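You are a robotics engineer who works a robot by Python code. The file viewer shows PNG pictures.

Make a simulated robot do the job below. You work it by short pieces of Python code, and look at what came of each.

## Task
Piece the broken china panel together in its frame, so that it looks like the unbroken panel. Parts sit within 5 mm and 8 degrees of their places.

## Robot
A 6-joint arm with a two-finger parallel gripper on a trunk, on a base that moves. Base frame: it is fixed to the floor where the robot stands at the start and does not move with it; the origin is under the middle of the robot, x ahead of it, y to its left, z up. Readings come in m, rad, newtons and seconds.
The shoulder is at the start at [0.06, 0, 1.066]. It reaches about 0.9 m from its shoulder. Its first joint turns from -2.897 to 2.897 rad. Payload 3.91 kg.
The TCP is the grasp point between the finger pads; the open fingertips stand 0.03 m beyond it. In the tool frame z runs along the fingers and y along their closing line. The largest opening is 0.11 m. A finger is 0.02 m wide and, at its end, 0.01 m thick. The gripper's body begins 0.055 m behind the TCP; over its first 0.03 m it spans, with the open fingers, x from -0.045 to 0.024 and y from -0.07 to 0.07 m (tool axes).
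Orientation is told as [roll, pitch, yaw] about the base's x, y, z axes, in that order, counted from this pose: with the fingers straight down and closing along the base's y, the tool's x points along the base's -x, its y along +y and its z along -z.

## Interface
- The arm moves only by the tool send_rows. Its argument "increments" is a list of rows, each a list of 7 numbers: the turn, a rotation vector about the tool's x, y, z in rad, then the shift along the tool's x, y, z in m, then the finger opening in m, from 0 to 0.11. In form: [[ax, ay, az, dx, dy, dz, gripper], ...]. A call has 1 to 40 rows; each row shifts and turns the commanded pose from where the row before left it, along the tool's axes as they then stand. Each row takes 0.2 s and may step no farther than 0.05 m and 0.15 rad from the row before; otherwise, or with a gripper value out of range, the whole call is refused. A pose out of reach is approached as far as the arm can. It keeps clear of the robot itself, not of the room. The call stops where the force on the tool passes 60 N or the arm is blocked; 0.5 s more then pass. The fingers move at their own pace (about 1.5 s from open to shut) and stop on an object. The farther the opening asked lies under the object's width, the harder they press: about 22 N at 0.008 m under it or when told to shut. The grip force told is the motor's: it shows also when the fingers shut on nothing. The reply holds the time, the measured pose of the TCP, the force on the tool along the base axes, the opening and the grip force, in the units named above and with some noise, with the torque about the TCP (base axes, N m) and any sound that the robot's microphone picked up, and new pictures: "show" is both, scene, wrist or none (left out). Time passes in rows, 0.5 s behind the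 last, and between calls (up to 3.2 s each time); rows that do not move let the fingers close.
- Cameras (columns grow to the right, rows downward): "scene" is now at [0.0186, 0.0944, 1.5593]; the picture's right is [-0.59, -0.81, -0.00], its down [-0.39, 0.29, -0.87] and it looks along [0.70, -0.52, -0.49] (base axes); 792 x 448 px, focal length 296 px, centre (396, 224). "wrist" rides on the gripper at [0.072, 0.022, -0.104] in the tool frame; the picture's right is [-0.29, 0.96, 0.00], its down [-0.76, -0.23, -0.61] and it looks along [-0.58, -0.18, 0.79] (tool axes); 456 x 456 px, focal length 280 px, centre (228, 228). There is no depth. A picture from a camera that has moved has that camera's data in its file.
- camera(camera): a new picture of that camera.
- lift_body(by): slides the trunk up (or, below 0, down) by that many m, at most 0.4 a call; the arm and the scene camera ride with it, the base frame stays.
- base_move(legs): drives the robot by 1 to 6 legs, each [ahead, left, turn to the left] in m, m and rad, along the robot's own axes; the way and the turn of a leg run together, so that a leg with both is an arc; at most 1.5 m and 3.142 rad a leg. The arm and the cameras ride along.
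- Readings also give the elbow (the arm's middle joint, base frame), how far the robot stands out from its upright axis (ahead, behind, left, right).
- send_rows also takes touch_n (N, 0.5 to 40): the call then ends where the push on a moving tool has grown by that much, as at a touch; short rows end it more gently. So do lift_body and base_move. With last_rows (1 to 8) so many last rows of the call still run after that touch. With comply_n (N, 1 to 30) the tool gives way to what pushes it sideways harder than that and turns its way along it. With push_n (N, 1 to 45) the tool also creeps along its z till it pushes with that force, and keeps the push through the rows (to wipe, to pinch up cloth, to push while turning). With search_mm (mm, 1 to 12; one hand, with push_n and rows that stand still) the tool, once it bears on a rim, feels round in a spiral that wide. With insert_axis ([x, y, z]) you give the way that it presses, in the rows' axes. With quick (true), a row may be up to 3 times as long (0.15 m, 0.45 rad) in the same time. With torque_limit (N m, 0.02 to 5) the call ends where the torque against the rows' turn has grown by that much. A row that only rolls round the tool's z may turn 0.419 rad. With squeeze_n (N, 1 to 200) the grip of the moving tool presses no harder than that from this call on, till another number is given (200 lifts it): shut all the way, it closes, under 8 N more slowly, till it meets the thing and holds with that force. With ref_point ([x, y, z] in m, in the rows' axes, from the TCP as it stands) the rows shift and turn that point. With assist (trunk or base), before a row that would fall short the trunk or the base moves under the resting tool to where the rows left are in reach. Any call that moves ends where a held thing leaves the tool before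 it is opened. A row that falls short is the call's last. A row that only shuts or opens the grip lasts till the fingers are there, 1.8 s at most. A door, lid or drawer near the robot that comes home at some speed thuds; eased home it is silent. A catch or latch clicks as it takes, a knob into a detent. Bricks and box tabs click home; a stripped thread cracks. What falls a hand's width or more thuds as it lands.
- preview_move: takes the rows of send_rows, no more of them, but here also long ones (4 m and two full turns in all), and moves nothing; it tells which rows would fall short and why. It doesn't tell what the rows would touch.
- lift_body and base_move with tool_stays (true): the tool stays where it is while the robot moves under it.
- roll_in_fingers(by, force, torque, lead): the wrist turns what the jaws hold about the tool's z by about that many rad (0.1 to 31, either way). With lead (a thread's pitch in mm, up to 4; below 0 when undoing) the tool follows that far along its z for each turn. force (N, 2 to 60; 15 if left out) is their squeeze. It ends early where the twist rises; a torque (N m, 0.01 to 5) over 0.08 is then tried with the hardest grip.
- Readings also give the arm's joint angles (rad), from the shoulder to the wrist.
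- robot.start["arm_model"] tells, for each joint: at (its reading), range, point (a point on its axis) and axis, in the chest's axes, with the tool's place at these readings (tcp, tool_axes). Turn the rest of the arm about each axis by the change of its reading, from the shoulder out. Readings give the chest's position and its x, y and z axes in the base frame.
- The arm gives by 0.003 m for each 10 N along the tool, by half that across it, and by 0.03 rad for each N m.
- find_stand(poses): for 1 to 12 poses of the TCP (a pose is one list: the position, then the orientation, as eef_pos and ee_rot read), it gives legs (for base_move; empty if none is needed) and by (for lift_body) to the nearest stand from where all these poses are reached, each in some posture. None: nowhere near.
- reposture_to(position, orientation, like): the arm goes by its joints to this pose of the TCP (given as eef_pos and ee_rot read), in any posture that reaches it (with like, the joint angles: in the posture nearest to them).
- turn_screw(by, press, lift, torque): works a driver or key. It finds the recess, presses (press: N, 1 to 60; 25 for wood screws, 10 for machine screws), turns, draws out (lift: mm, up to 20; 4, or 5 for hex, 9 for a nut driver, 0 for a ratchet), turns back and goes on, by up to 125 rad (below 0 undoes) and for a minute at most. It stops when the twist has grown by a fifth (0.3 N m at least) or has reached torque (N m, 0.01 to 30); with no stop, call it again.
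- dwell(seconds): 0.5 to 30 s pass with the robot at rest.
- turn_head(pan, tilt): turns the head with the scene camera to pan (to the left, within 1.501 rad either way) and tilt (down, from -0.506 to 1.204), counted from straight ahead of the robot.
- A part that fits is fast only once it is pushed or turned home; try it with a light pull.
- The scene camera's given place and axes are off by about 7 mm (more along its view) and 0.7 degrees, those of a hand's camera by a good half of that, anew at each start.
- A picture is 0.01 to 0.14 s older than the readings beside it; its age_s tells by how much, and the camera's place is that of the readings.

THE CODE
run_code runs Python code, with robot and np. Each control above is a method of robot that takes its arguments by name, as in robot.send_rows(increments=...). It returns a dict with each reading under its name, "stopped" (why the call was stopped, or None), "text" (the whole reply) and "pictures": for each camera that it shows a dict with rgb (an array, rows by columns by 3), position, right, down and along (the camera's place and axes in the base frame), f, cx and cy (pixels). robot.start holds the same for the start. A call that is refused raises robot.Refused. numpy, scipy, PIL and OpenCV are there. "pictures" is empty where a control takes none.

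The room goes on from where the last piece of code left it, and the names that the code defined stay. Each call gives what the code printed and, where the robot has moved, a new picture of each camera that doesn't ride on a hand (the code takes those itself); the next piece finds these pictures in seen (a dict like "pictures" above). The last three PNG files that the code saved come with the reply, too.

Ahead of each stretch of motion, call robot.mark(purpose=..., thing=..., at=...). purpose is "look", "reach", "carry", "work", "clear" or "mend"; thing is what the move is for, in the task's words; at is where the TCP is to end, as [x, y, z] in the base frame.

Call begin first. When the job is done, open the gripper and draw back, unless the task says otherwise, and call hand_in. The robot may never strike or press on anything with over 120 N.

Request:
begin()

```text
The code runs in /workdir/runs/start0.
time: 0.0
eef_pos: [0.1059, -0.404, 1.1154]
ee_rot: [-0.001, 0.001, 0.0]
ft_force: [0.1, -0.6, -1.0]
ft_torque: [0.03, 0.01, 0.02]
finger_gap: 0.1099
grip_force: 0.1
joint angles: [1.459, 0.316, 0.0, 1.47, 0.0, 1.356, -1.459]
elbow: [0.0698, -0.0838, 1.4232]
trunk travel left (down, up): [-0.506, 0.084]
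robot x, y, heading: [0.0033, -0.0021, 0.001]
stands out: [0.296, 0.296, 0.296, 0.474]
chest position: [-0.0003, -0.0005, 1.0656]
chest axes: [[1.0, 0.0, 0.0002], [0.0, 1.0, 0.0004], [-0.0002, -0.0004, 1.0]]
head pan, tilt: [-0.632, 0.51]
at 0 s; pictures: scene
```

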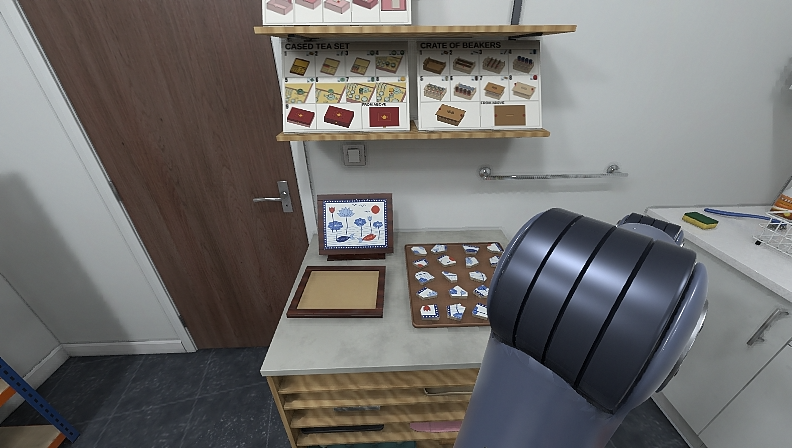

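```python
import json, cv2
from PIL import Image
print({k:v for k,v in robot.start.items() if k not in ('pictures','text')})
p=robot.start['pictures']
for k,v in p.items(): print(k,{a:b for a,b in v.items() if a!='rgb'})
im=p['scene']['rgb']
Image.fromarray(im[170:350,270:530]).resize((1300,900),Image.LANCZOS).save('a.png')
r=robot.camera(camera='wrist')
print({k:v for k,v in r.items() if k!='pictures'})
Image.fromarray(r['pictures']['wrist']['rgb']).save('b.png')
```

```text
{'stopped': None, 'time': 0.0, 'eef_pos': [0.1059, -0.404, 1.1154], 'ee_rot': [-0.001, 0.001, 0.0], 'ft_force': [0.1, -0.6, -1.0], 'ft_torque': [0.03, 0.01, 0.02], 'finger_gap': 0.1099, 'grip_force': 0.1, 'joint angles': [1.459, 0.316, 0.0, 1.47, 0.0, 1.356, -1.459], 'elbow': [0.0698, -0.0838, 1.4232], 'trunk travel left (down, up)': [-0.506, 0.084], 'robot x, y, heading': [0.0033, -0.0021, 0.001], 'stands out': [0.296, 0.296, 0.296, 0.474], 'chest position': [-0.0003, -0.0005, 1.0656], 'chest axes': [[1.0, 0.0, 0.0002], [0.0, 1.0, 0.0004], [-0.0002, -0.0004, 1.0]], 'head pan, tilt': [-0.632, 0.51], 'arm_model': {'at': [1.45944, 0.31608, 0.0, 1.46939, 0.0, 1.3563, -1.45962], 'range': [[-2.86234, 2.86234], [-1.46608, 2.05949], [0.0, 0.0], [0.03491, 2.6529], [-2.86234, 2.86234], [-2.00713, 2.00713], [-3.00197, 3.00197]], 'point': [[0.0602, 0.0003, -0.1655], [0.0602, 0.0004, 0.0001], [0.064, -0.0333, 0.104], [0.0697, -0.0836, 0.3555], [0.0806, -0.1816, 0.3033], [0.1054, -0.4035, 0.2547], [0.1054, -0.4035, 0.1847]], 'axis': [[-0.0002, -0.0004, -1.0], [0.9938, 0.1111, -0.0002], [0.0, 0.0, 0.0], [0.9938, 0.1111, -0.0002], [0.1085, -0.9711, -0.2126], [0.9938, 0.1111, -0.0003], [-0.0003, -0.0003, -1.0]], 'slides': [False, False, False, False, False, False, False], 'tcp': [0.1054, -0.4036, 0.0497], 'tool_axes':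 [[-1.0, -0.0001, 0.0003], [-0.0001, 1.0, -0.0003], [-0.0003, -0.0003, -1.0]]}}
scene {'position': array([0.0186, 0.0944, 1.5593]), 'right': array([-5.913e-01, -8.065e-01, -4.000e-04]), 'down': array([-0.3938,  0.2891, -0.8725]), 'along': array([ 0.7038, -0.5157, -0.4885]), 'f': 296.0, 'cx': 396.0, 'cy': 224.0, 'age_s': 0.035}
wrist {'position': array([ 0.0325, -0.3821,  1.2176]), 'right': array([2.893e-01, 9.573e-01, 2.000e-04]), 'down': array([ 0.7607, -0.23  ,  0.6069]), 'along': array([ 0.581 , -0.1754, -0.7947]), 'f': 280.4, 'cx': 228.0, 'cy': 228.0, 'age_s': 0.047}
{'stopped': None, 'text': 'taken', 'taken': ''}
at 0 s; pictures: a.png, b.png
```

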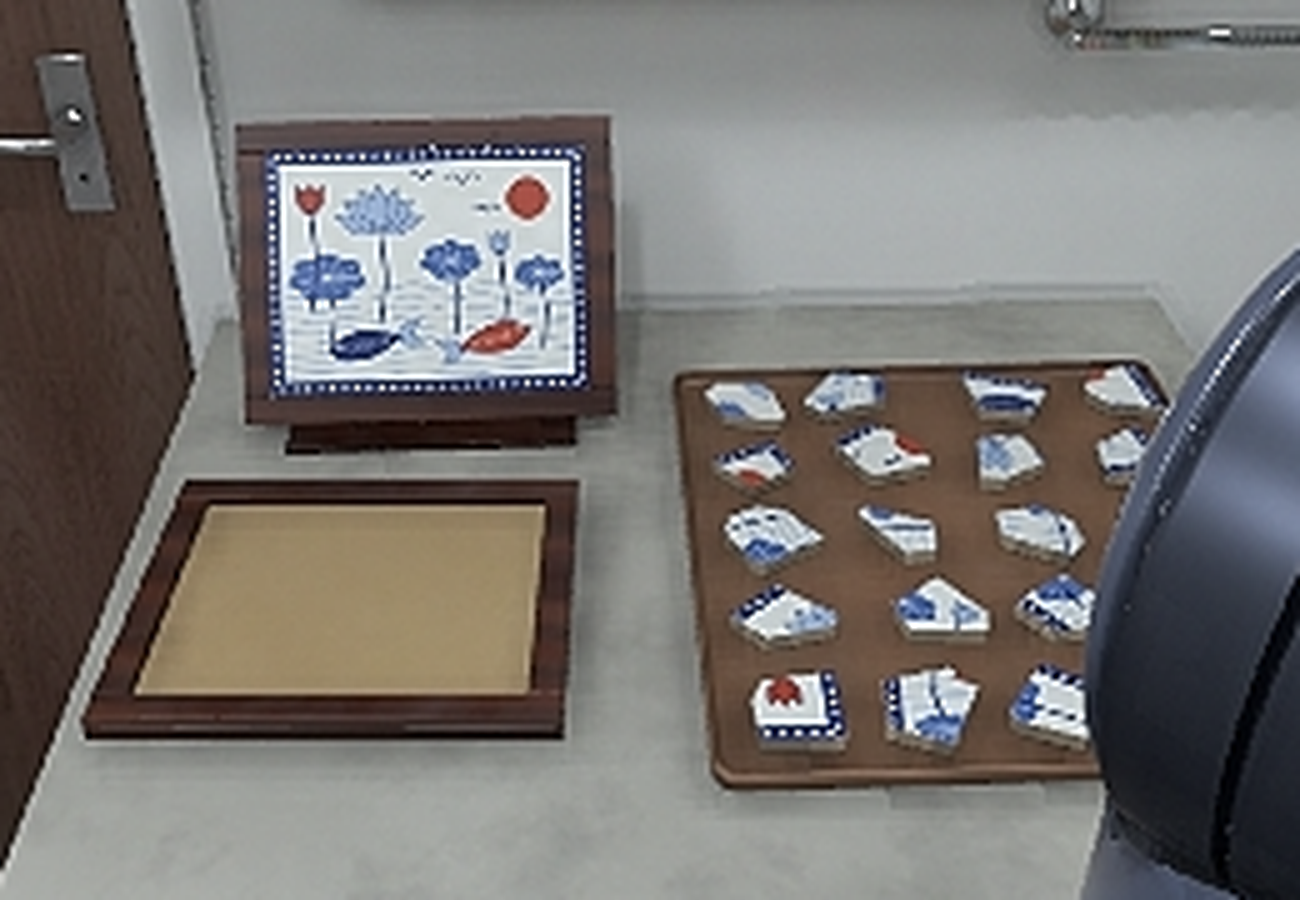

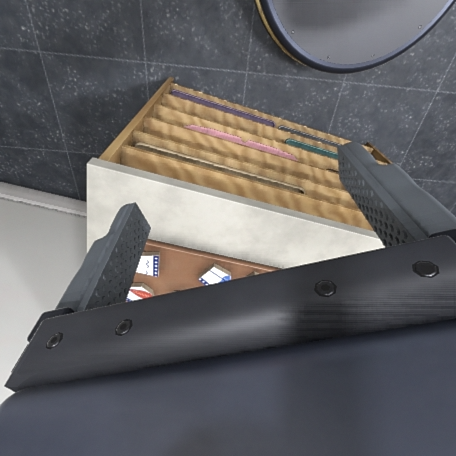

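```python
from scipy.spatial.transform import Rotation as Rot
def ray(c,u,v):
    d=np.array(c['along'])+np.array(c['right'])*(u-c['cx'])/c['f']+np.array(c['down'])*(v-c['cy'])/c['f']
    return d/np.linalg.norm(d)
def onz(c,u,v,z):
    d=ray(c,u,v);p=np.array(c['position']);return p+d*(z-p[2])/d[2]
def proj(c,P):
    q=np.asarray(P)-np.array(c['position'])
    z=q@np.array(c['along'])
    return np.stack([c['cx']+c['f']*(q@np.array(c['right']))/z,c['cy']+c['f']*(q@np.array(c['down']))/z],-1)
def grab(cam,n=4):
    ps=[robot.camera(camera=cam)['pictures'][cam] for _ in range(n)]
    c=dict(ps[-1]); c['rgb']=np.mean([p['rgb'].astype(np.float32) for p in ps],0)
    for k in ('position','right','down','along'): c[k]=np.mean([p[k] for p in ps],0)
    c['sd']=np.std([p['position'] for p in ps],0)
    return c
def u8(a): return np.clip(a,0,255).astype(np.uint8)
def save(a,name,s=1):
    a=u8(a)
    if s!=1: a=cv2.resize(a,None,fx=s,fy=s,interpolation=cv2.INTER_CUBIC)
    Image.fromarray(a).save(name)
np.set_printoptions(precision=4,suppress=True,linewidth=160)
S0=grab('scene',6);W0=grab('wrist',6)
print(S0['sd'],W0['sd'])
for z in (0.8,0.85,0.9,0.95):
    a=onz(S0,261,371,z);b=onz(S0,478,363,z);c=onz(W0,87,162,z);d=onz(W0,370,231,z)
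    t=(b-a)/np.linalg.norm(b-a);n=np.array([-t[1],t[0],0])
    print(z,a,b,c,d,np.degrees(np.arctan2(n[1],n[0])),(c-a)@n,(d-a)@n)
save(S0['rgb'],'a.png',2);save(W0['rgb'],'b.png',2)
```

```text
[0. 0. 0.] [0. 0. 0.]
0.8 [0.6595 0.0909 0.8   ] [ 0.3187 -0.4156  0.8   ] [ 0.1467 -0.6505  0.8   ] [ 0.4223 -0.2195  0.8   ] -33.93680674238055 -0.01154351987630653 -0.023547334913836565
0.85 [0.6173 0.0911 0.85  ] [ 0.299 -0.382  0.85 ] [ 0.133  -0.6184  0.85  ] [ 0.3756 -0.2389  0.85  ] -33.93680674238055 -0.005686447346463119 -0.016253023993484328
0.9 [0.5751 0.0913 0.9   ] [ 0.2792 -0.3484  0.9   ] [ 0.1194 -0.5862  0.9   ] [ 0.329  -0.2584  0.9   ] -33.93680674238055 0.00017062518338040178 -0.008958713073131896
0.95 [0.5329 0.0916 0.95  ] [ 0.2594 -0.3148  0.95  ] [ 0.1057 -0.5541  0.95  ] [ 0.2823 -0.2779  0.95  ] -33.93680674238054 0.006027697713223645 -0.0016644021527797703
at 0 s; pictures: a.png, b.png
```

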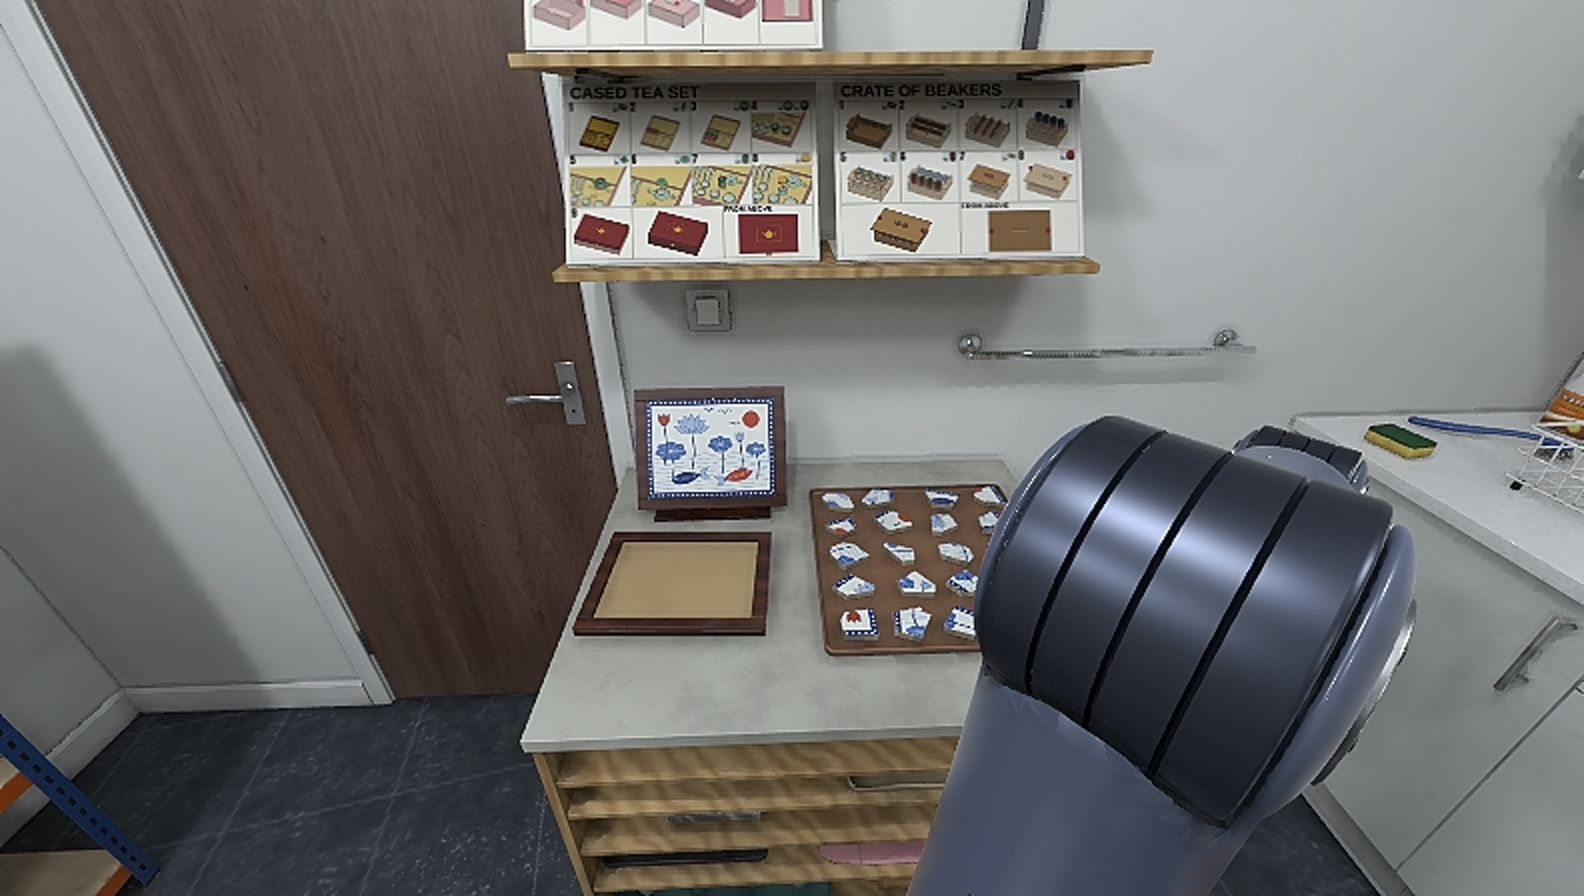

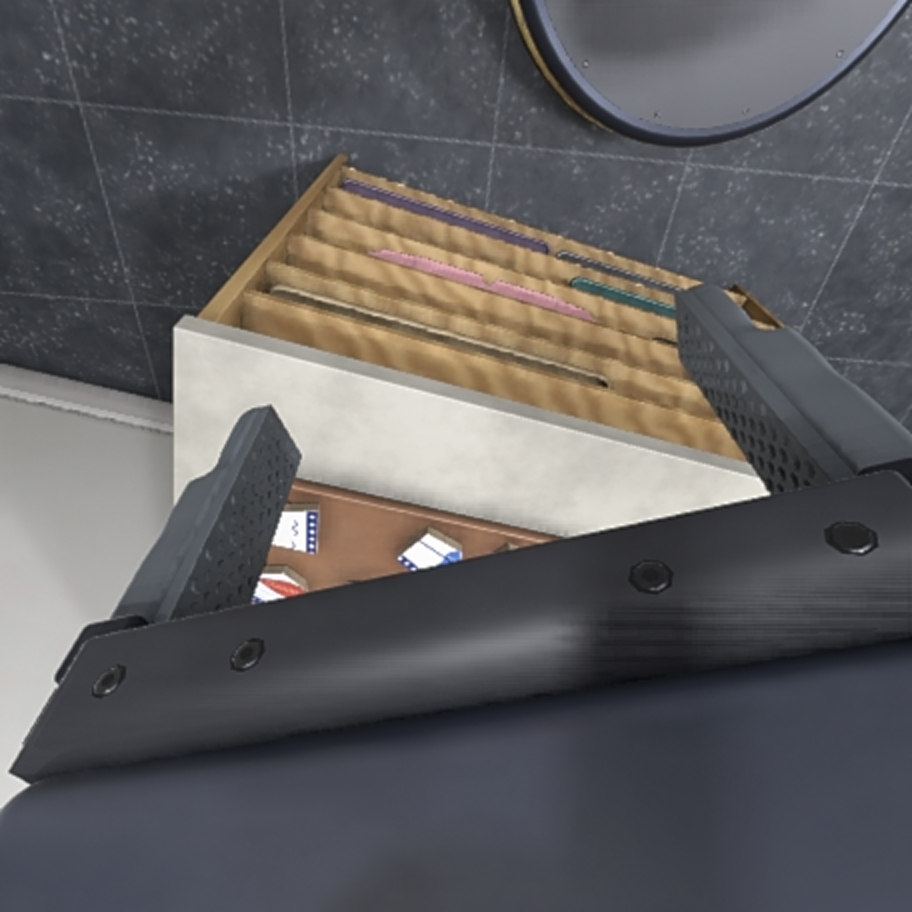

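```python
for z in (0.75,0.8,0.85,0.9,0.95):
    a=onz(S0,417,327,z);b=onz(S0,487,326,z);c=onz(W0,150,239.5,z);d=onz(W0,276,267.5,z)
    t=(b-a)/np.linalg.norm(b-a);n=np.array([-t[1],t[0],0])
    t2=(c-d)/np.linalg.norm(c-d)
    print(z,a,b,c,d,np.degrees(np.arctan2(n[1],n[0])),np.degrees(np.arctan2(t2[0],-t2[1])),(c-a)@n,(d-a)@n)
for z in (0.85,0.9):
  print(z)
  for nm,uv in dict(fr_nl=(287,315),fr_nr=(383,315),fr_fl=(307,266),fr_fr=(386,266),tray_nl=(413,326),tray_fl=(405,244),tray_fr=(501,242),back_l=(314,234),back_r=(501,230),stand_l=(327,260),stand_r=(385,259)).items():
    P=onz(S0,*uv,z); a=np.radians(-34); print(nm,P,P[0]*np.cos(a)+P[1]*np.sin(a),-P[0]*np.sin(a)+P[1]*np.cos(a))
```

```text
0.75 [ 0.5548 -0.3882  0.75  ] [ 0.4147 -0.5865  0.75  ] [ 0.3555 -0.6561  0.75  ] [ 0.5189 -0.4111  0.75  ] -35.236017408548214 -33.70300003153596 -0.00821768031713388 -0.016097778088064403
0.8 [ 0.5217 -0.3583  0.8   ] [ 0.3902 -0.5444  0.8   ] [ 0.3209 -0.6268  0.8   ] [ 0.4669 -0.408   0.8   ] -35.23601740854818 -33.70300003153595 -0.009070207049425572 -0.01610769385254903
0.85 [ 0.4885 -0.3285  0.85  ] [ 0.3658 -0.5023  0.85  ] [ 0.2864 -0.5975  0.85  ] [ 0.4149 -0.4049  0.85  ] -35.236017408548186 -33.70300003153595 -0.009922733781717125 -0.016117609617033693
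0.9 [ 0.4554 -0.2987  0.9   ] [ 0.3413 -0.4603  0.9   ] [ 0.2519 -0.5682  0.9   ] [ 0.3629 -0.4018  0.9   ] -35.23601740854818 -33.703000031535964 -0.010775260514008789 -0.016127525381518334
0.95 [ 0.4223 -0.2689  0.95  ] [ 0.3168 -0.4182  0.95  ] [ 0.2173 -0.5389  0.95  ] [ 0.3109 -0.3987  0.95  ] -35.23601740854819 -33.70300003153594 -0.01162778724630023 -0.016137441146002934
0.85
fr_nl [ 0.769  -0.0273  0.85  ] 0.6528432944692881 0.40739641210555
fr_nr [ 0.5892 -0.2725  0.85  ] 0.6408017685648063 0.10356222922208608
fr_fl [ 0.9753 -0.1746  0.85  ] 0.9062126958339749 0.4006195365881178
fr_fr [ 0.7923 -0.4239  0.85  ] 0.893921910044322 0.09161183833246306
tray_nl [ 0.4987 -0.3212  0.85  ] 0.5930271475279557 0.0125734830536684
tray_fl [ 0.8727 -0.5802  0.85  ] 1.0479343357698434 0.006983451291697085
tray_fr [ 0.6341 -0.9324  0.85  ] 1.0471484689100679 -0.41841752055086795
back_l [ 1.1887 -0.2925  0.85  ] 1.1490685777648053 0.4221848248484369
back_r [ 0.6995 -1.0206  0.85  ] 1.1506341998356955 -0.45494710796514665
stand_l [ 0.9656 -0.2546  0.85  ] 0.942882674785488 0.3288614449309357
stand_r [ 0.8329 -0.4469  0.85  ] 0.940400168297707 0.09521006802323989
0.9
fr_nl [ 0.7161 -0.0187  0.9   ] 0.6041889165116254 0.3849281844690212
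fr_nr [ 0.5489 -0.2466  0.9   ] 0.5929962222654321 0.10251189125730853
fr_fl [ 0.9079 -0.1557  0.9   ] 0.8396977933193767 0.378629024693689
fr_fr [ 0.7378 -0.3874  0.9   ] 0.8282734100244123 0.09140390773337165
tray_nl [ 0.4648 -0.2919  0.9   ] 0.5485893314581636 0.01793712691381813
tray_fl [ 0.8125 -0.5327  0.9   ] 0.9714291865376457 0.01274114786310937
tray_fr [ 0.5908 -0.8601  0.9   ] 0.9706987170315831 -0.38267244403848794
back_l [ 1.1062 -0.2653  0.9   ] 1.065434270066869 0.39867413191211326
back_r [ 0.6515 -0.942   0.9   ] 1.0668895282528807 -0.41662698652013747
stand_l [ 0.8988 -0.23    0.9   ] 0.8737828308531882 0.31192930690209153
stand_r [ 0.7755 -0.4088  0.9   ] 0.8714753212981425 0.09474849089300669
at 0 s; pictures: none, as the robot has not moved
```

```python
a=np.radians(-34); U=np.array([np.cos(a),np.sin(a),0]);V=np.array([-np.sin(a),np.cos(a),0])
def uv(P): return np.array([P@U,P@V,P[2]])
F=onz(W0,171,78,0);print('foot',uv(F), uv(onz(W0,369,143,0)))
for z in (0.7,0.75,0.8,0.85,0.9,0.95): print(z,uv(onz(W0,100.5,158,z)),uv(onz(W0,87,163,z)),uv(onz(S0,261,371,z)),uv(onz(S0,400,231.5,z)))
print('wall foot',uv(onz(S0,70,355,0)),uv(onz(S0,190,352,0)),uv(onz(S0,250,348,0)), uv(onz(W0,10,183,0)), uv(onz(W0,85,200,0)))
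save(S0['rgb'][300:448,200:480],'a.png',5)
```

```text
foot [ 0.4948 -0.4512  0.    ] [0.4907 0.434  0.    ]
0.7 [ 0.5275 -0.4701  0.7   ] [ 0.5462 -0.4952  0.7   ] [0.5662 0.4909 0.7   ] [1.4081 0.0096 0.7   ]
0.75 [ 0.4998 -0.4535  0.75  ] [ 0.5167 -0.4762  0.75  ] [0.5311 0.4675 0.75  ] [1.324  0.0142 0.75  ]
0.8 [ 0.4721 -0.437   0.8   ] [ 0.4872 -0.4572  0.8   ] [0.4959 0.4441 0.8   ] [1.2399 0.0188 0.8   ]
0.85 [ 0.4444 -0.4204  0.85  ] [ 0.4576 -0.4382  0.85  ] [0.4608 0.4207 0.85  ] [1.1558 0.0234 0.85  ]
0.9 [ 0.4167 -0.4038  0.9   ] [ 0.4281 -0.4192  0.9   ] [0.4257 0.3973 0.9   ] [1.0717 0.028  0.9   ]
0.95 [ 0.389  -0.3873  0.95  ] [ 0.3986 -0.4003  0.95  ] [0.3906 0.3739 0.95  ] [0.9876 0.0326 0.95  ]
wall foot [1.2095 2.0065 0.    ] [1.2022 1.2955 0.    ] [1.2168 0.9417 0.    ] [ 1.179  -1.1187  0.    ] [ 1.1724 -0.77    0.    ]
at 0 s; pictures: a.png
```

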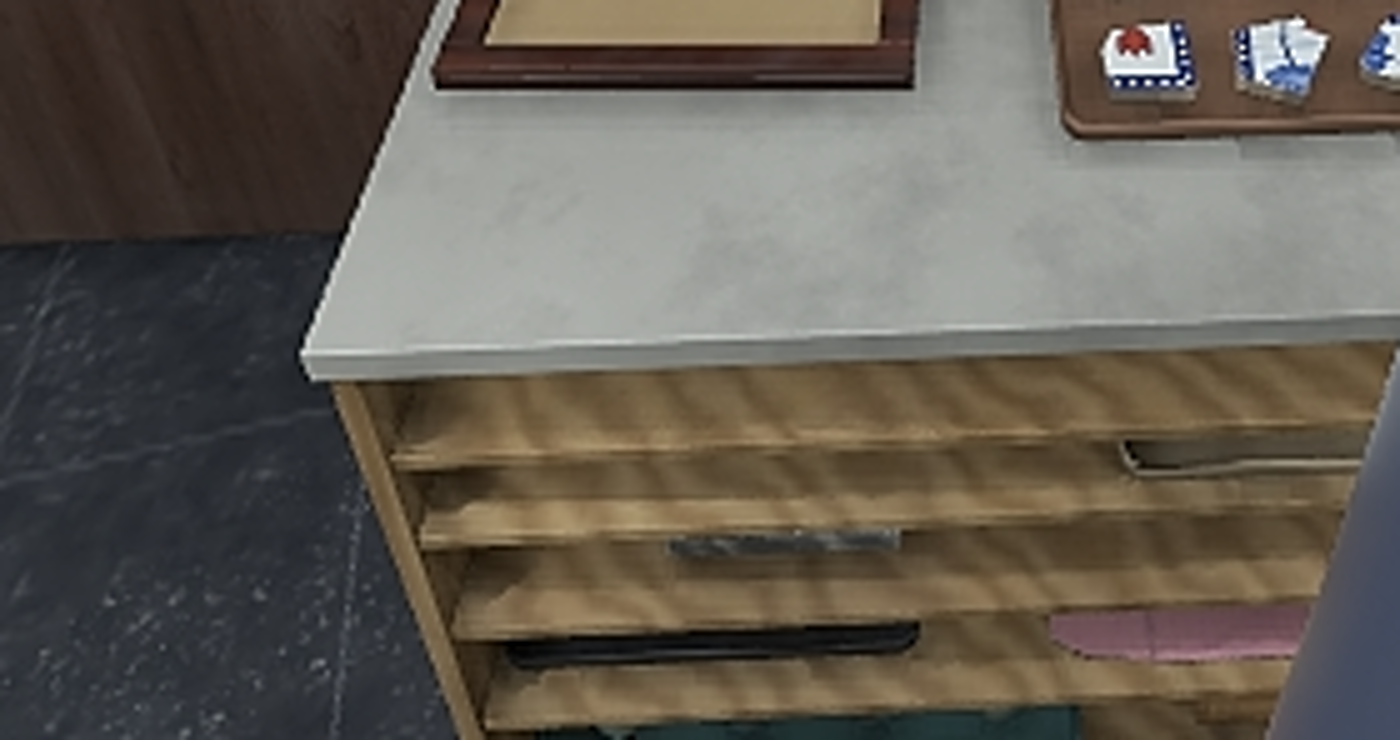

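```python
def W(u,v,z): return u*U+v*V+np.array([0,0,z])
for nm,p_ in dict(s00=(418,250),s01=(439,249),s02=(471,249),s03=(495,248),s10=(421,263),s20=(424,277),s30=(427,293),s40=(429,311),f_fl=(312,271),f_fr=(379,271),f_nl=(297,308),f_nr=(376,308)).items():
    print(nm,uv(onz(S0,*p_,0.84)))
print('right counter',uv(onz(S0,648,207,0.9)),uv(onz(S0,790,292,0.9)),uv(onz(S0,655,400,0)),uv(onz(S0,690,445,0)))
yaw=np.radians(-34)
for nm,ps in dict(far=[(1.03,-0.03)],far2=[(1.03,-0.38)],frame=[(0.88,0.36),(0.88,0.14),(0.7,0.14)],r2=[(0.94,-0.03)],r3=[(0.84,-0.03),(0.84,-0.38)]).items():
    try:
        r=robot.find_stand(poses=[list(W(u,v,0.87))+[0,0,yaw] for u,v in ps]); print(nm,r)
    except Exception as e: print(nm,e)
```

```text
s00 [ 1.014  -0.0469  0.84  ]
s01 [ 1.018  -0.1384  0.84  ]
s02 [ 1.0125 -0.2766  0.84  ]
s03 [ 1.016  -0.3828  0.84  ]
s10 [ 0.9212 -0.0494  0.84  ]
s20 [ 0.8336 -0.0508  0.84  ]
s30 [ 0.7464 -0.0507  0.84  ]
s40 [ 0.6617 -0.0462  0.84  ]
f_fl [0.8868 0.3786 0.84  ]
f_fr [0.8765 0.1191 0.84  ]
f_nl [0.6922 0.3875 0.84  ]
f_nr [0.6818 0.1268 0.84  ]
right counter [ 1.2648 -1.2425  0.9   ] [ 0.6392 -1.2115  0.9   ] [ 0.8096 -1.2991  0.    ] [ 0.6032 -1.2951  0.    ]
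far {'stopped': None, 'text': 'legs: None\nby: None', 'legs': None, 'by': None, 'pictures': {}}
far2 {'stopped': None, 'text': 'legs: [[0.075, -1.05, 0.0]]\nby: 0.0', 'legs': [[0.075, -1.05, 0.0]], 'by': 0.0, 'pictures': {}}
frame {'stopped': None, 'text': 'legs: [[1.05, 0.225, 0.0], [0.0, 0.0, -1.571]]\nby: 0.0', 'legs': [[1.05, 0.225, 0.0], [0.0, 0.0, -1.571]], 'by': 0.0, 'pictures': {}}
r2 {'stopped': None, 'text': 'legs: None\nby: None', 'legs': None, 'by': None, 'pictures': {}}
r3 {'stopped': None, 'text': 'legs: [[0.0, -0.3, 0.0]]\nby: 0.0', 'legs': [[0.0, -0.3, 0.0]], 'by': 0.0, 'pictures': {}}
at 0 s; pictures: scene
```

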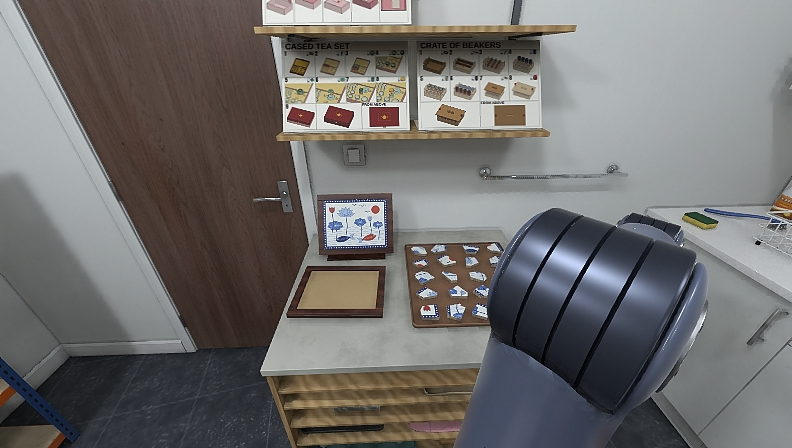

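```python
def short(r):
    return {k:r[k] for k in ('stopped','time','eef_pos','ee_rot','ft_force','finger_gap','grip_force','joint angles','robot x, y, heading','chest position') if k in r}
def leg_to(cur,tgt):
    th=(tgt[2]-cur[2]+np.pi)%(2*np.pi)-np.pi
    d=np.array(tgt[:2])-np.array(cur[:2]); m=cur[2]+th/2
    k=1 if abs(th)<1e-6 else (th/2)/np.sin(th/2)
    return [float(k*(d[0]*np.cos(m)+d[1]*np.sin(m))),float(k*(-d[0]*np.sin(m)+d[1]*np.cos(m))),float(th)]
T=W(0.145,0.0,0)
leg=leg_to([0,0,0],[T[0],T[1],yaw]);print(leg)
at=T+Rot.from_euler('z',yaw).apply([0.1059,-0.404,1.1154])
robot.mark(purpose='reach',thing='pieces of the china panel',at=at.tolist())
r=robot.base_move(legs=[leg]);print(r['text'])
robot.mark(purpose='look',thing='frame, unbroken panel and pieces',at=r['eef_pos'])
r=robot.turn_head(pan=-0.08,tilt=0.72);print(short(r))
S1=grab('scene',6)
save(S1['rgb'][100:380,200:600],'a.png',4)
```

```text
[0.14071981868616457, -0.04302236606166025, -0.593411945678072]
time: 2.1
eef_pos: [-0.0196, -0.4744, 1.1153]
ee_rot: [0.001, 0.0, -0.592]
ft_force: [0.2, 0.5, 0.1]
ft_torque: [0.0, 0.02, -0.01]
finger_gap: 0.1099
grip_force: 0.1
joint angles: [1.459, 0.316, 0.0, 1.47, 0.0, 1.356, -1.459]
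elbow: [0.1281, -0.1885, 1.4215]
trunk travel left (down, up): [-0.506, 0.084]
robot x, y, heading: [0.1199, -0.0865, -0.589]
stands out: [0.296, 0.296, 0.296, 0.474]
chest position: [0.1178, -0.0811, 1.0667]
chest axes: [[0.8301, -0.5576, 0.0004], [0.5576, 0.8301, 0.0003], [-0.0005, -0.0001, 1.0]]
head pan, tilt: [-0.632, 0.51]
{'stopped': None, 'time': 3.4, 'eef_pos': [-0.0192, -0.4746, 1.1153], 'ee_rot': [0.0, -0.001, -0.588], 'ft_force': [-0.1, 0.7, 0.0], 'finger_gap': 0.1099, 'grip_force': 0.1, 'joint angles': [1.459, 0.316, 0.0, 1.47, 0.0, 1.356, -1.459], 'robot x, y, heading': [0.1199, -0.0864, -0.587], 'chest position': [0.1179, -0.0812, 1.0667]}
at 3 s; pictures: scene, a.png
```

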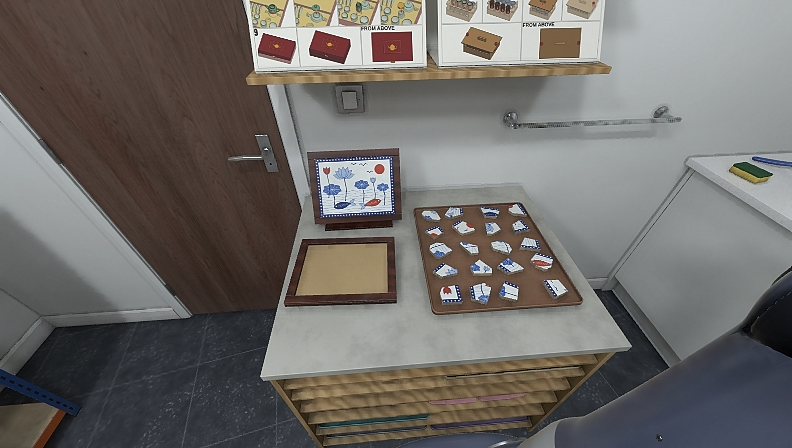

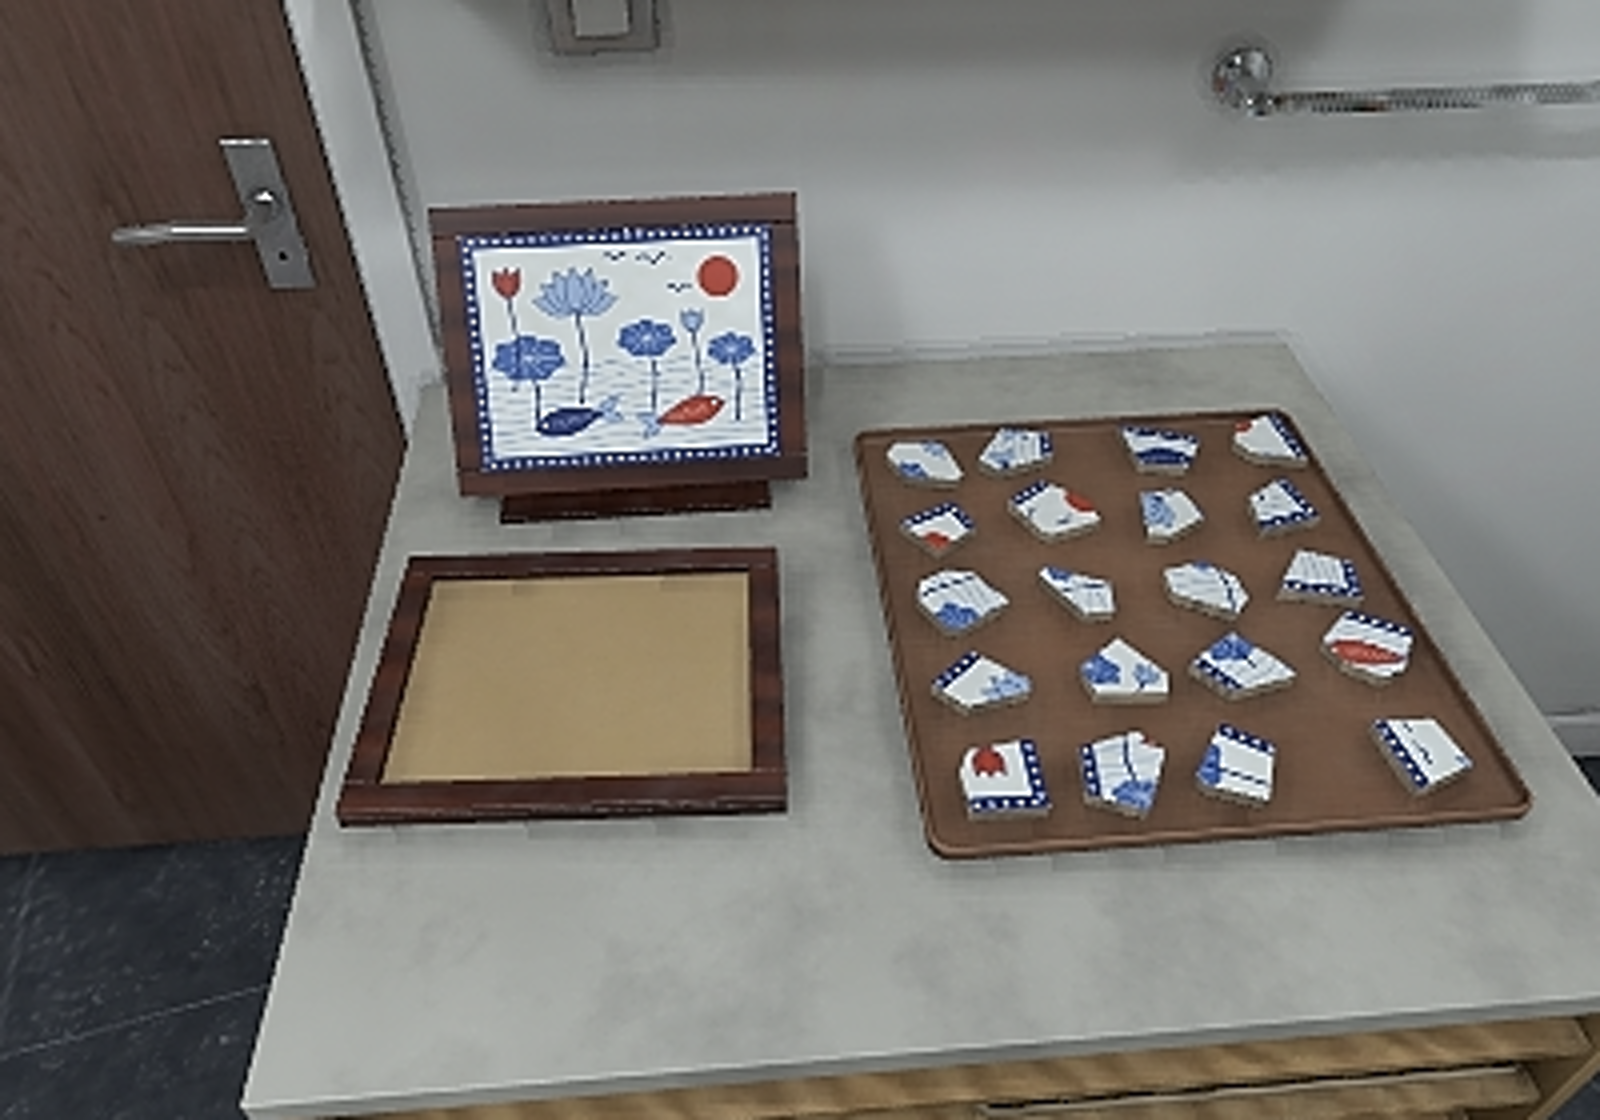

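```python
def tri(obs):
    A=np.zeros((3,3));b=np.zeros(3)
    for c,(u,v) in obs:
        d=ray(c,u,v);M=np.eye(3)-np.outer(d,d);A+=M;b+=M@np.array(c['position'])
    P=np.linalg.solve(A,b)
    return P,[np.linalg.norm(proj(c,P)-np.array(p)) for c,p in obs]
print({k:v for k,v in S1.items() if k!='rgb'})
def s0(x,y): return (270+x/5,170+y/5)
def s1(x,y): return (200+x/4,100+y/4)
pairs=dict(tulip=(s0(785,692),s1(989,762)),fr_nl=(s0(84,738),s1(338,826)),fr_nr=(s0(563,738),s1(787,811)),fr_fl=(s0(186,480),s1(409,557)),fr_fr=(s0(579,481),s1(777,547)),
 sun=(s0(527,198),s1(717,275)),ref_tl=(s0(265,150),s1(458,237)),ref_tr=(s0(586,146),s1(770,224)),ref_bl=(s0(271,399),s1(481,473)),ref_br=(s0(587,392),s1(780,456)),corner=((261,371),s1(245,1107)),sun2=(s0(750,478),s1(935,541)),
 shelfL=((277,134),(246,75)),shelfR=((550,130),(612,66)))
for k,(p0,p1) in pairs.items():
    P,e=tri([(S0,p0),(S1,p1)]);print(k,uv(P),np.round(e,2))
print(uv(onz(S1,262,377,.82)),uv(onz(S1,631,346,.82)))
AM=robot.start['arm_model']
JI=[0,1,3,4,5,6]
def fk(q,full=False):
    R=np.eye(3);t=np.zeros(3);pts=[];axs=[]
    for i in JI:
        ax=np.array(AM['axis'][i]);ax=ax/np.linalg.norm(ax);p=np.array(AM['point'][i])
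        pts.append(R@p+t);axs.append(R@ax)
        Ri=Rot.from_rotvec(ax*(q[i]-AM['at'][i])).as_matrix()
        t=R@(p-Ri@p)+t;R=R@Ri
    P=R@np.array(AM['tcp'])+t;M=R@np.array(AM['tool_axes']).T
    return (P,M,np.array(pts),np.array(axs)) if full else (P,M)
R0=np.diag([-1.,1,-1])
def Rof(e): return Rot.from_euler('xyz',e).as_matrix()@R0
def eof(R): return Rot.from_matrix(R@R0.T).as_euler('xyz')
P,M=fk(r['joint angles']);CA=Rot.from_euler('z',-0.589).as_matrix()
print(CA@P+r['chest position'],eof(CA@M))
```

```text
{'position': array([0.2247, 0.0233, 1.5395]), 'right': array([-0.6222, -0.7829, -0.0004]), 'down': array([-0.5157,  0.4102, -0.7522]), 'along': array([ 0.589 , -0.4678, -0.659 ]), 'f': 296.0, 'cx': 396.0, 'cy': 224.0, 'age_s': 0.036, 'sd': array([0., 0., 0.])}
tulip [ 0.6662 -0.0393  0.8468] [0.21 0.24]
fr_nl [0.6586 0.4138 0.8326] [0.35 0.39]
fr_nr [0.6471 0.1056 0.8317] [0.14 0.16]
fr_fl [0.9033 0.4    0.8521] [0.32 0.35]
fr_fr [0.9016 0.0933 0.8427] [0.26 0.29]
sun [1.0769 0.1323 1.0056] [0.2  0.22]
ref_tl [1.0527 0.34   1.0648] [0.46 0.54]
ref_tr [1.1032 0.083  1.0395] [0.5 0.6]
ref_bl [0.9882 0.3471 0.8689] [0.41 0.45]
ref_br [0.9991 0.0843 0.8619] [0.04 0.06]
corner [0.4773 0.432  0.8266] [0.16 0.17]
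sun2 [ 0.8945 -0.0412  0.8467] [0.3  0.34]
shelfL [0.8802 0.4098 1.3622] [0.34 0.47]
shelfR [ 0.9493 -0.4602  1.3498] [0.65 0.98]
[0.4793 0.4331 0.82  ] [ 0.4829 -0.4701  0.82  ]
[-0.0185 -0.4753  1.1162] [-0.0001  0.0003 -0.5891]
at 3 s; pictures: none, as the robot has not moved
```

```python
from scipy.optimize import least_squares
from scipy.spatial.transform import Slerp
RNG=np.array(AM['range'])
def ik(P,M,q0,chest,head):
    CA=Rot.from_euler('z',head).as_matrix();Pl=CA.T@(np.asarray(P)-chest);Ml=CA.T@M
    q=np.array(q0,float)
    for it in range(60):
        p,m,pts,axs=fk(q,True)
        e=np.r_[Pl-p,Rot.from_matrix(Ml@m.T).as_rotvec()*0.3]
        if np.linalg.norm(e)<2e-5: break
        J=np.r_[np.cross(axs,p-pts).T,0.3*axs.T]
        dq=np.linalg.solve(J.T@J+1e-5*np.eye(6),J.T@e);s=min(1,0.3/np.abs(dq).max())
        q[JI]+=dq*s;q=np.clip(q,RNG[:,0],RNG[:,1])
    return q,np.linalg.norm(e),(CA@pts.T).T+chest
CAMP=np.array([0.072,0.022,-0.104]);CAMR=np.stack([R0.T@W0[k] for k in ('right','down','along')],1)
def camat(P,M):
    C=M@CAMR;return dict(position=P+M@CAMP,right=C[:,0],down=C[:,1],along=C[:,2],f=280.4,cx=228,cy=228)
def Rtool(psi,lean=0.):  # psi: yaw from the counter's ahead (deg), lean: fingers pitched outward (deg)
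    return Rot.from_euler('z',yaw+np.radians(psi)).as_matrix()@Rot.from_euler('y',-np.radians(lean)).as_matrix()@R0
GM=np.zeros((456,456),np.uint8)
cv2.fillPoly(GM,[np.array([(0,385),(25,330),(55,300),(88,240),(105,230),(120,203),(138,199),(153,228),(130,298),(382,243),(337,182),(335,143),(360,138),(395,160),(456,210),(456,456),(0,456)])],1)
def rows_from(poses,grips,P0,M0):
    rows=[];P=np.array(P0);M=np.array(M0)
    for (p,m),g in zip(poses,grips):
        rows.append([*Rot.from_matrix(M.T@m).as_rotvec(),*(M.T@(p-P)),float(g)]);P=np.array(p);M=m
    return [[float(x) for x in r_] for r_ in rows]
def ease(n,k=2):
    w=np.minimum(1,np.minimum(np.arange(1,n+1),np.arange(n,0,-1))/(k+0.5));return np.cumsum(w)/w.sum()
def line(P0,M0,P1,M1,v=0.045,w=0.135):
    rv=Rot.from_matrix(M0.T@M1).as_rotvec();L=np.linalg.norm(P1-P0);n=1
    while True:
        s=ease(n);d=np.diff(np.r_[0,s]).max()
        if d*L<=v and d*np.linalg.norm(rv)<=w: break
        n+=1
    return [(P0+(P1-P0)*t,M0@Rot.from_rotvec(rv*t).as_matrix()) for t in s]
def vpose(u,v,z,psi,lean):
    M=Rtool(psi,lean);return W(u,v,z)-M@CAMP,M
views=[vpose(.615,-.30,1.115,5,0),vpose(.765,-.27,1.10,0,15),vpose(.775,-.09,1.10,8,15),vpose(.615,-.08,1.115,10,0),vpose(.66,.26,1.15,12,0),vpose(.78,.225,1.06,12,53)]
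last=r;chest=np.array(last['chest position']);q=last['joint angles']
tiles=[]
sh=[(u,v) for u in (.665,.745,.83,.915,1.0) for v in (-.045,-.14,-.26,-.38)]
for P,M in views:
    q,e,pts=ik(P,M,q,chest,-0.589);print(uv(P),q,round(e,4),'wrist',uv(pts[4]),'elbow',uv(pts[2]))
    c=camat(P,M);t=np.dstack([200-GM*120]*3).astype(np.uint8).copy()
    for u,v in sh:
        if (W(u,v,.847)-c['position'])@c['along']>0.05: cv2.polylines(t,[proj(c,[W(u+.033*np.cos(a),v+.033*np.sin(a),.847) for a in np.linspace(0,6.28,12)]).astype(np.int32)],True,(0,0,255))
    for poly in ([W(.685,.385,.845),W(.675,.125,.845),W(.88,.12,.845),W(.885,.378,.845)],[W(1.07,.345,1.05),W(1.07,.083,1.05),W(.993,.084,.865),W(.993,.347,.865)]):
        if min((np.array(poly)-c['position'])@c['along'])>0.05: cv2.polylines(t,[proj(c,poly).astype(np.int32)],True,(255,0,0))
    tiles.append(t)
save(np.vstack([np.hstack(tiles[:3]),np.hstack(tiles[3:])]),'a.png')
```

```text
[ 0.6886 -0.3156  1.011 ] [ 0.58    0.8705  0.      0.9383  0.0005  1.3329 -0.6631] 0.0 wrist [ 0.6886 -0.3156  1.216 ] elbow [ 0.4207 -0.1417  1.3244]
[ 0.8615 -0.292   1.0182] [ 0.453   1.237   0.      0.2394  0.1142  1.4293 -0.4514] 0.0 wrist [ 0.8084 -0.292   1.2162] elbow [ 0.5045 -0.1456  1.2144]
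[ 0.8736 -0.0984  1.0182] [ 0.1728  1.0248  0.      0.6515  0.0843  1.2164 -0.3274] 0.0 wrist [ 0.821  -0.1057  1.2162] elbow [ 0.4948 -0.0502  1.2815]
[ 0.6897 -0.0892  1.011 ] [ 0.1842  0.6505  0.      1.3207  0.0006  1.1703 -0.3546] 0.0 wrist [ 0.6897 -0.0891  1.216 ] elbow [ 0.3969 -0.0358  1.3747]
[0.735  0.2535 1.046 ] [-0.4417  0.8733  0.      0.8246  0.0004  1.4433  0.2365] 0.0 wrist [0.735  0.2535 1.251 ] elbow [0.4378 0.1114 1.3235]
[0.9082 0.2298 1.0549] [-0.3419  0.913   0.      0.9793 -0.3268  0.3455  0.3916] 0.0 wrist [0.748  0.1958 1.1783] elbow [0.4572 0.0909 1.313 ]
at 3 s; pictures: a.png
```

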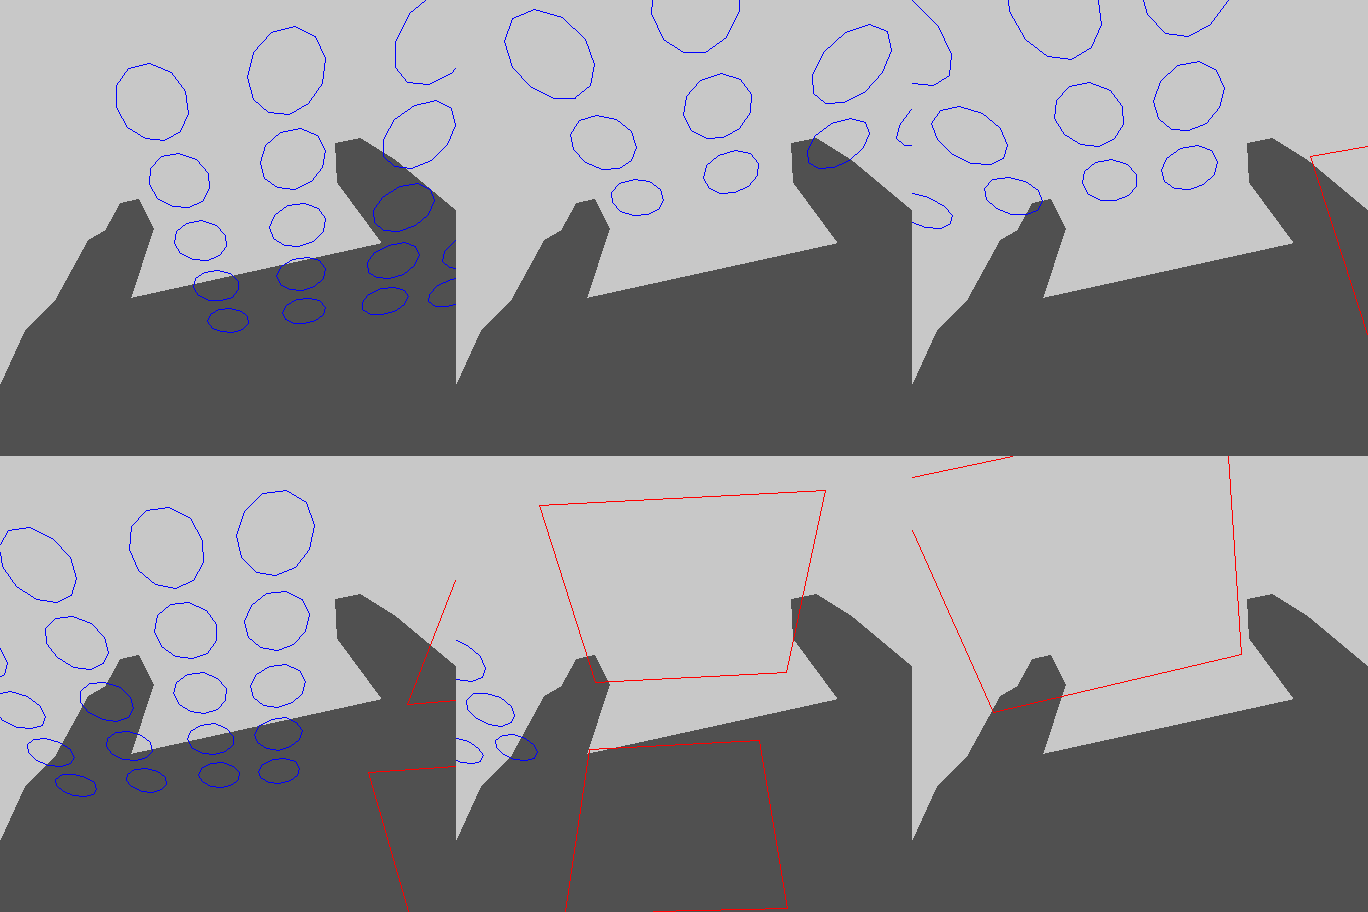

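```python
views[1]=vpose(.76,-.28,1.09,0,14);views[2]=vpose(.785,-.08,1.09,8,13)
ST=dict(P=np.array(last['eef_pos']),M=Rof(last['ee_rot']),g=0.11,last=last)
LOG=[]
def send(poses,grips=None,**kw):
    if grips is None: grips=[ST['g']]*len(poses)
    rows=rows_from(poses,grips,ST['P'],ST['M'])
    r=robot.send_rows(increments=rows,**kw)
    ST['last']=r;ST['g']=grips[-1];LOG.append((poses[-1],r))
    if r['stopped']:
        ST['P']=np.array(r['eef_pos']);ST['M']=Rof(r['ee_rot'])
    else: ST['P']=np.array(poses[-1][0]);ST['M']=poses[-1][1]
    return r
def err(r):
    return np.round((np.array(r['eef_pos'])-ST['P'])*1000,2),np.round(Rot.from_matrix(Rof(r['ee_rot'])@ST['M'].T).as_rotvec()*1000,1)
VW=[]
for P,M in views[:4]:
    robot.mark(purpose='look',thing='pieces of the china panel',at=P.tolist())
    r=send(line(ST['P'],ST['M'],P,M));print(short(r),err(r))
    c=grab('wrist',5);c['r']=r;VW.append(c)
    if r['stopped']: break
save(np.vstack([np.hstack([v['rgb'] for v in VW[:2]]),np.hstack([v['rgb'] for v in VW[2:4]])]),'a.png',1.6)
```

```text
{'stopped': None, 'time': 6.9, 'eef_pos': [0.3943, -0.6482, 1.0104], 'ee_rot': [0.001, 0.0, -0.511], 'ft_force': [0.4, 0.3, -0.2], 'finger_gap': 0.1099, 'grip_force': 0.1, 'joint angles': [0.583, 0.871, 0.0, 0.932, 0.002, 1.339, -0.663], 'robot x, y, heading': [0.1199, -0.0864, -0.587], 'chest position': [0.1196, -0.0814, 1.0654]} (array([-0.11, -1.44, -0.6 ]), array([ 0.9, -0.5, -4.9]))
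{'stopped': None, 'time': 8.5, 'eef_pos': [0.5411, -0.7305, 1.0041], 'ee_rot': [0.006, -0.241, -0.595], 'ft_force': [0.4, 0.2, -0.3], 'finger_gap': 0.1099, 'grip_force': 0.0, 'joint angles': [0.468, 1.264, 0.0, 0.218, 0.112, 1.447, -0.466], 'robot x, y, heading': [0.1199, -0.0864, -0.587], 'chest position': [0.12, -0.0817, 1.0654]} (array([ 1.13, -2.01, -2.41]), array([ 6.7, -0.5, -0.1]))
{'stopped': None, 'time': 10.4, 'eef_pos': [0.6823, -0.5693, 1.0054], 'ee_rot': [-0.003, -0.221, -0.462], 'ft_force': [-0.4, 0.8, 0.6], 'finger_gap': 0.1099, 'grip_force': 0.0, 'joint angles': [0.155, 1.084, 0.0, 0.567, 0.063, 1.278, -0.297], 'robot x, y, heading': [0.1199, -0.0864, -0.589], 'chest position': [0.1203, -0.0803, 1.0655]} (array([ 1.8 , -3.23,  0.54]), array([-0. ,  6.6, -8.9]))
{'stopped': None, 'time': 12.1, 'eef_pos': [0.5218, -0.4624, 1.0125], 'ee_rot': [-0.001, 0.002, -0.425], 'ft_force': [-0.3, -0.3, 0.4], 'finger_gap': 0.1099, 'grip_force': 0.0, 'joint angles': [0.188, 0.651, 0.0, 1.312, -0.003, 1.18, -0.353], 'robot x, y, heading': [0.1199, -0.0864, -0.587], 'chest position': [0.12, -0.08, 1.0655]} (array([-0.15, -2.79,  1.5 ]), array([-0.1,  2.2, -6.1]))
at 12 s; pictures: scene, a.png
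```

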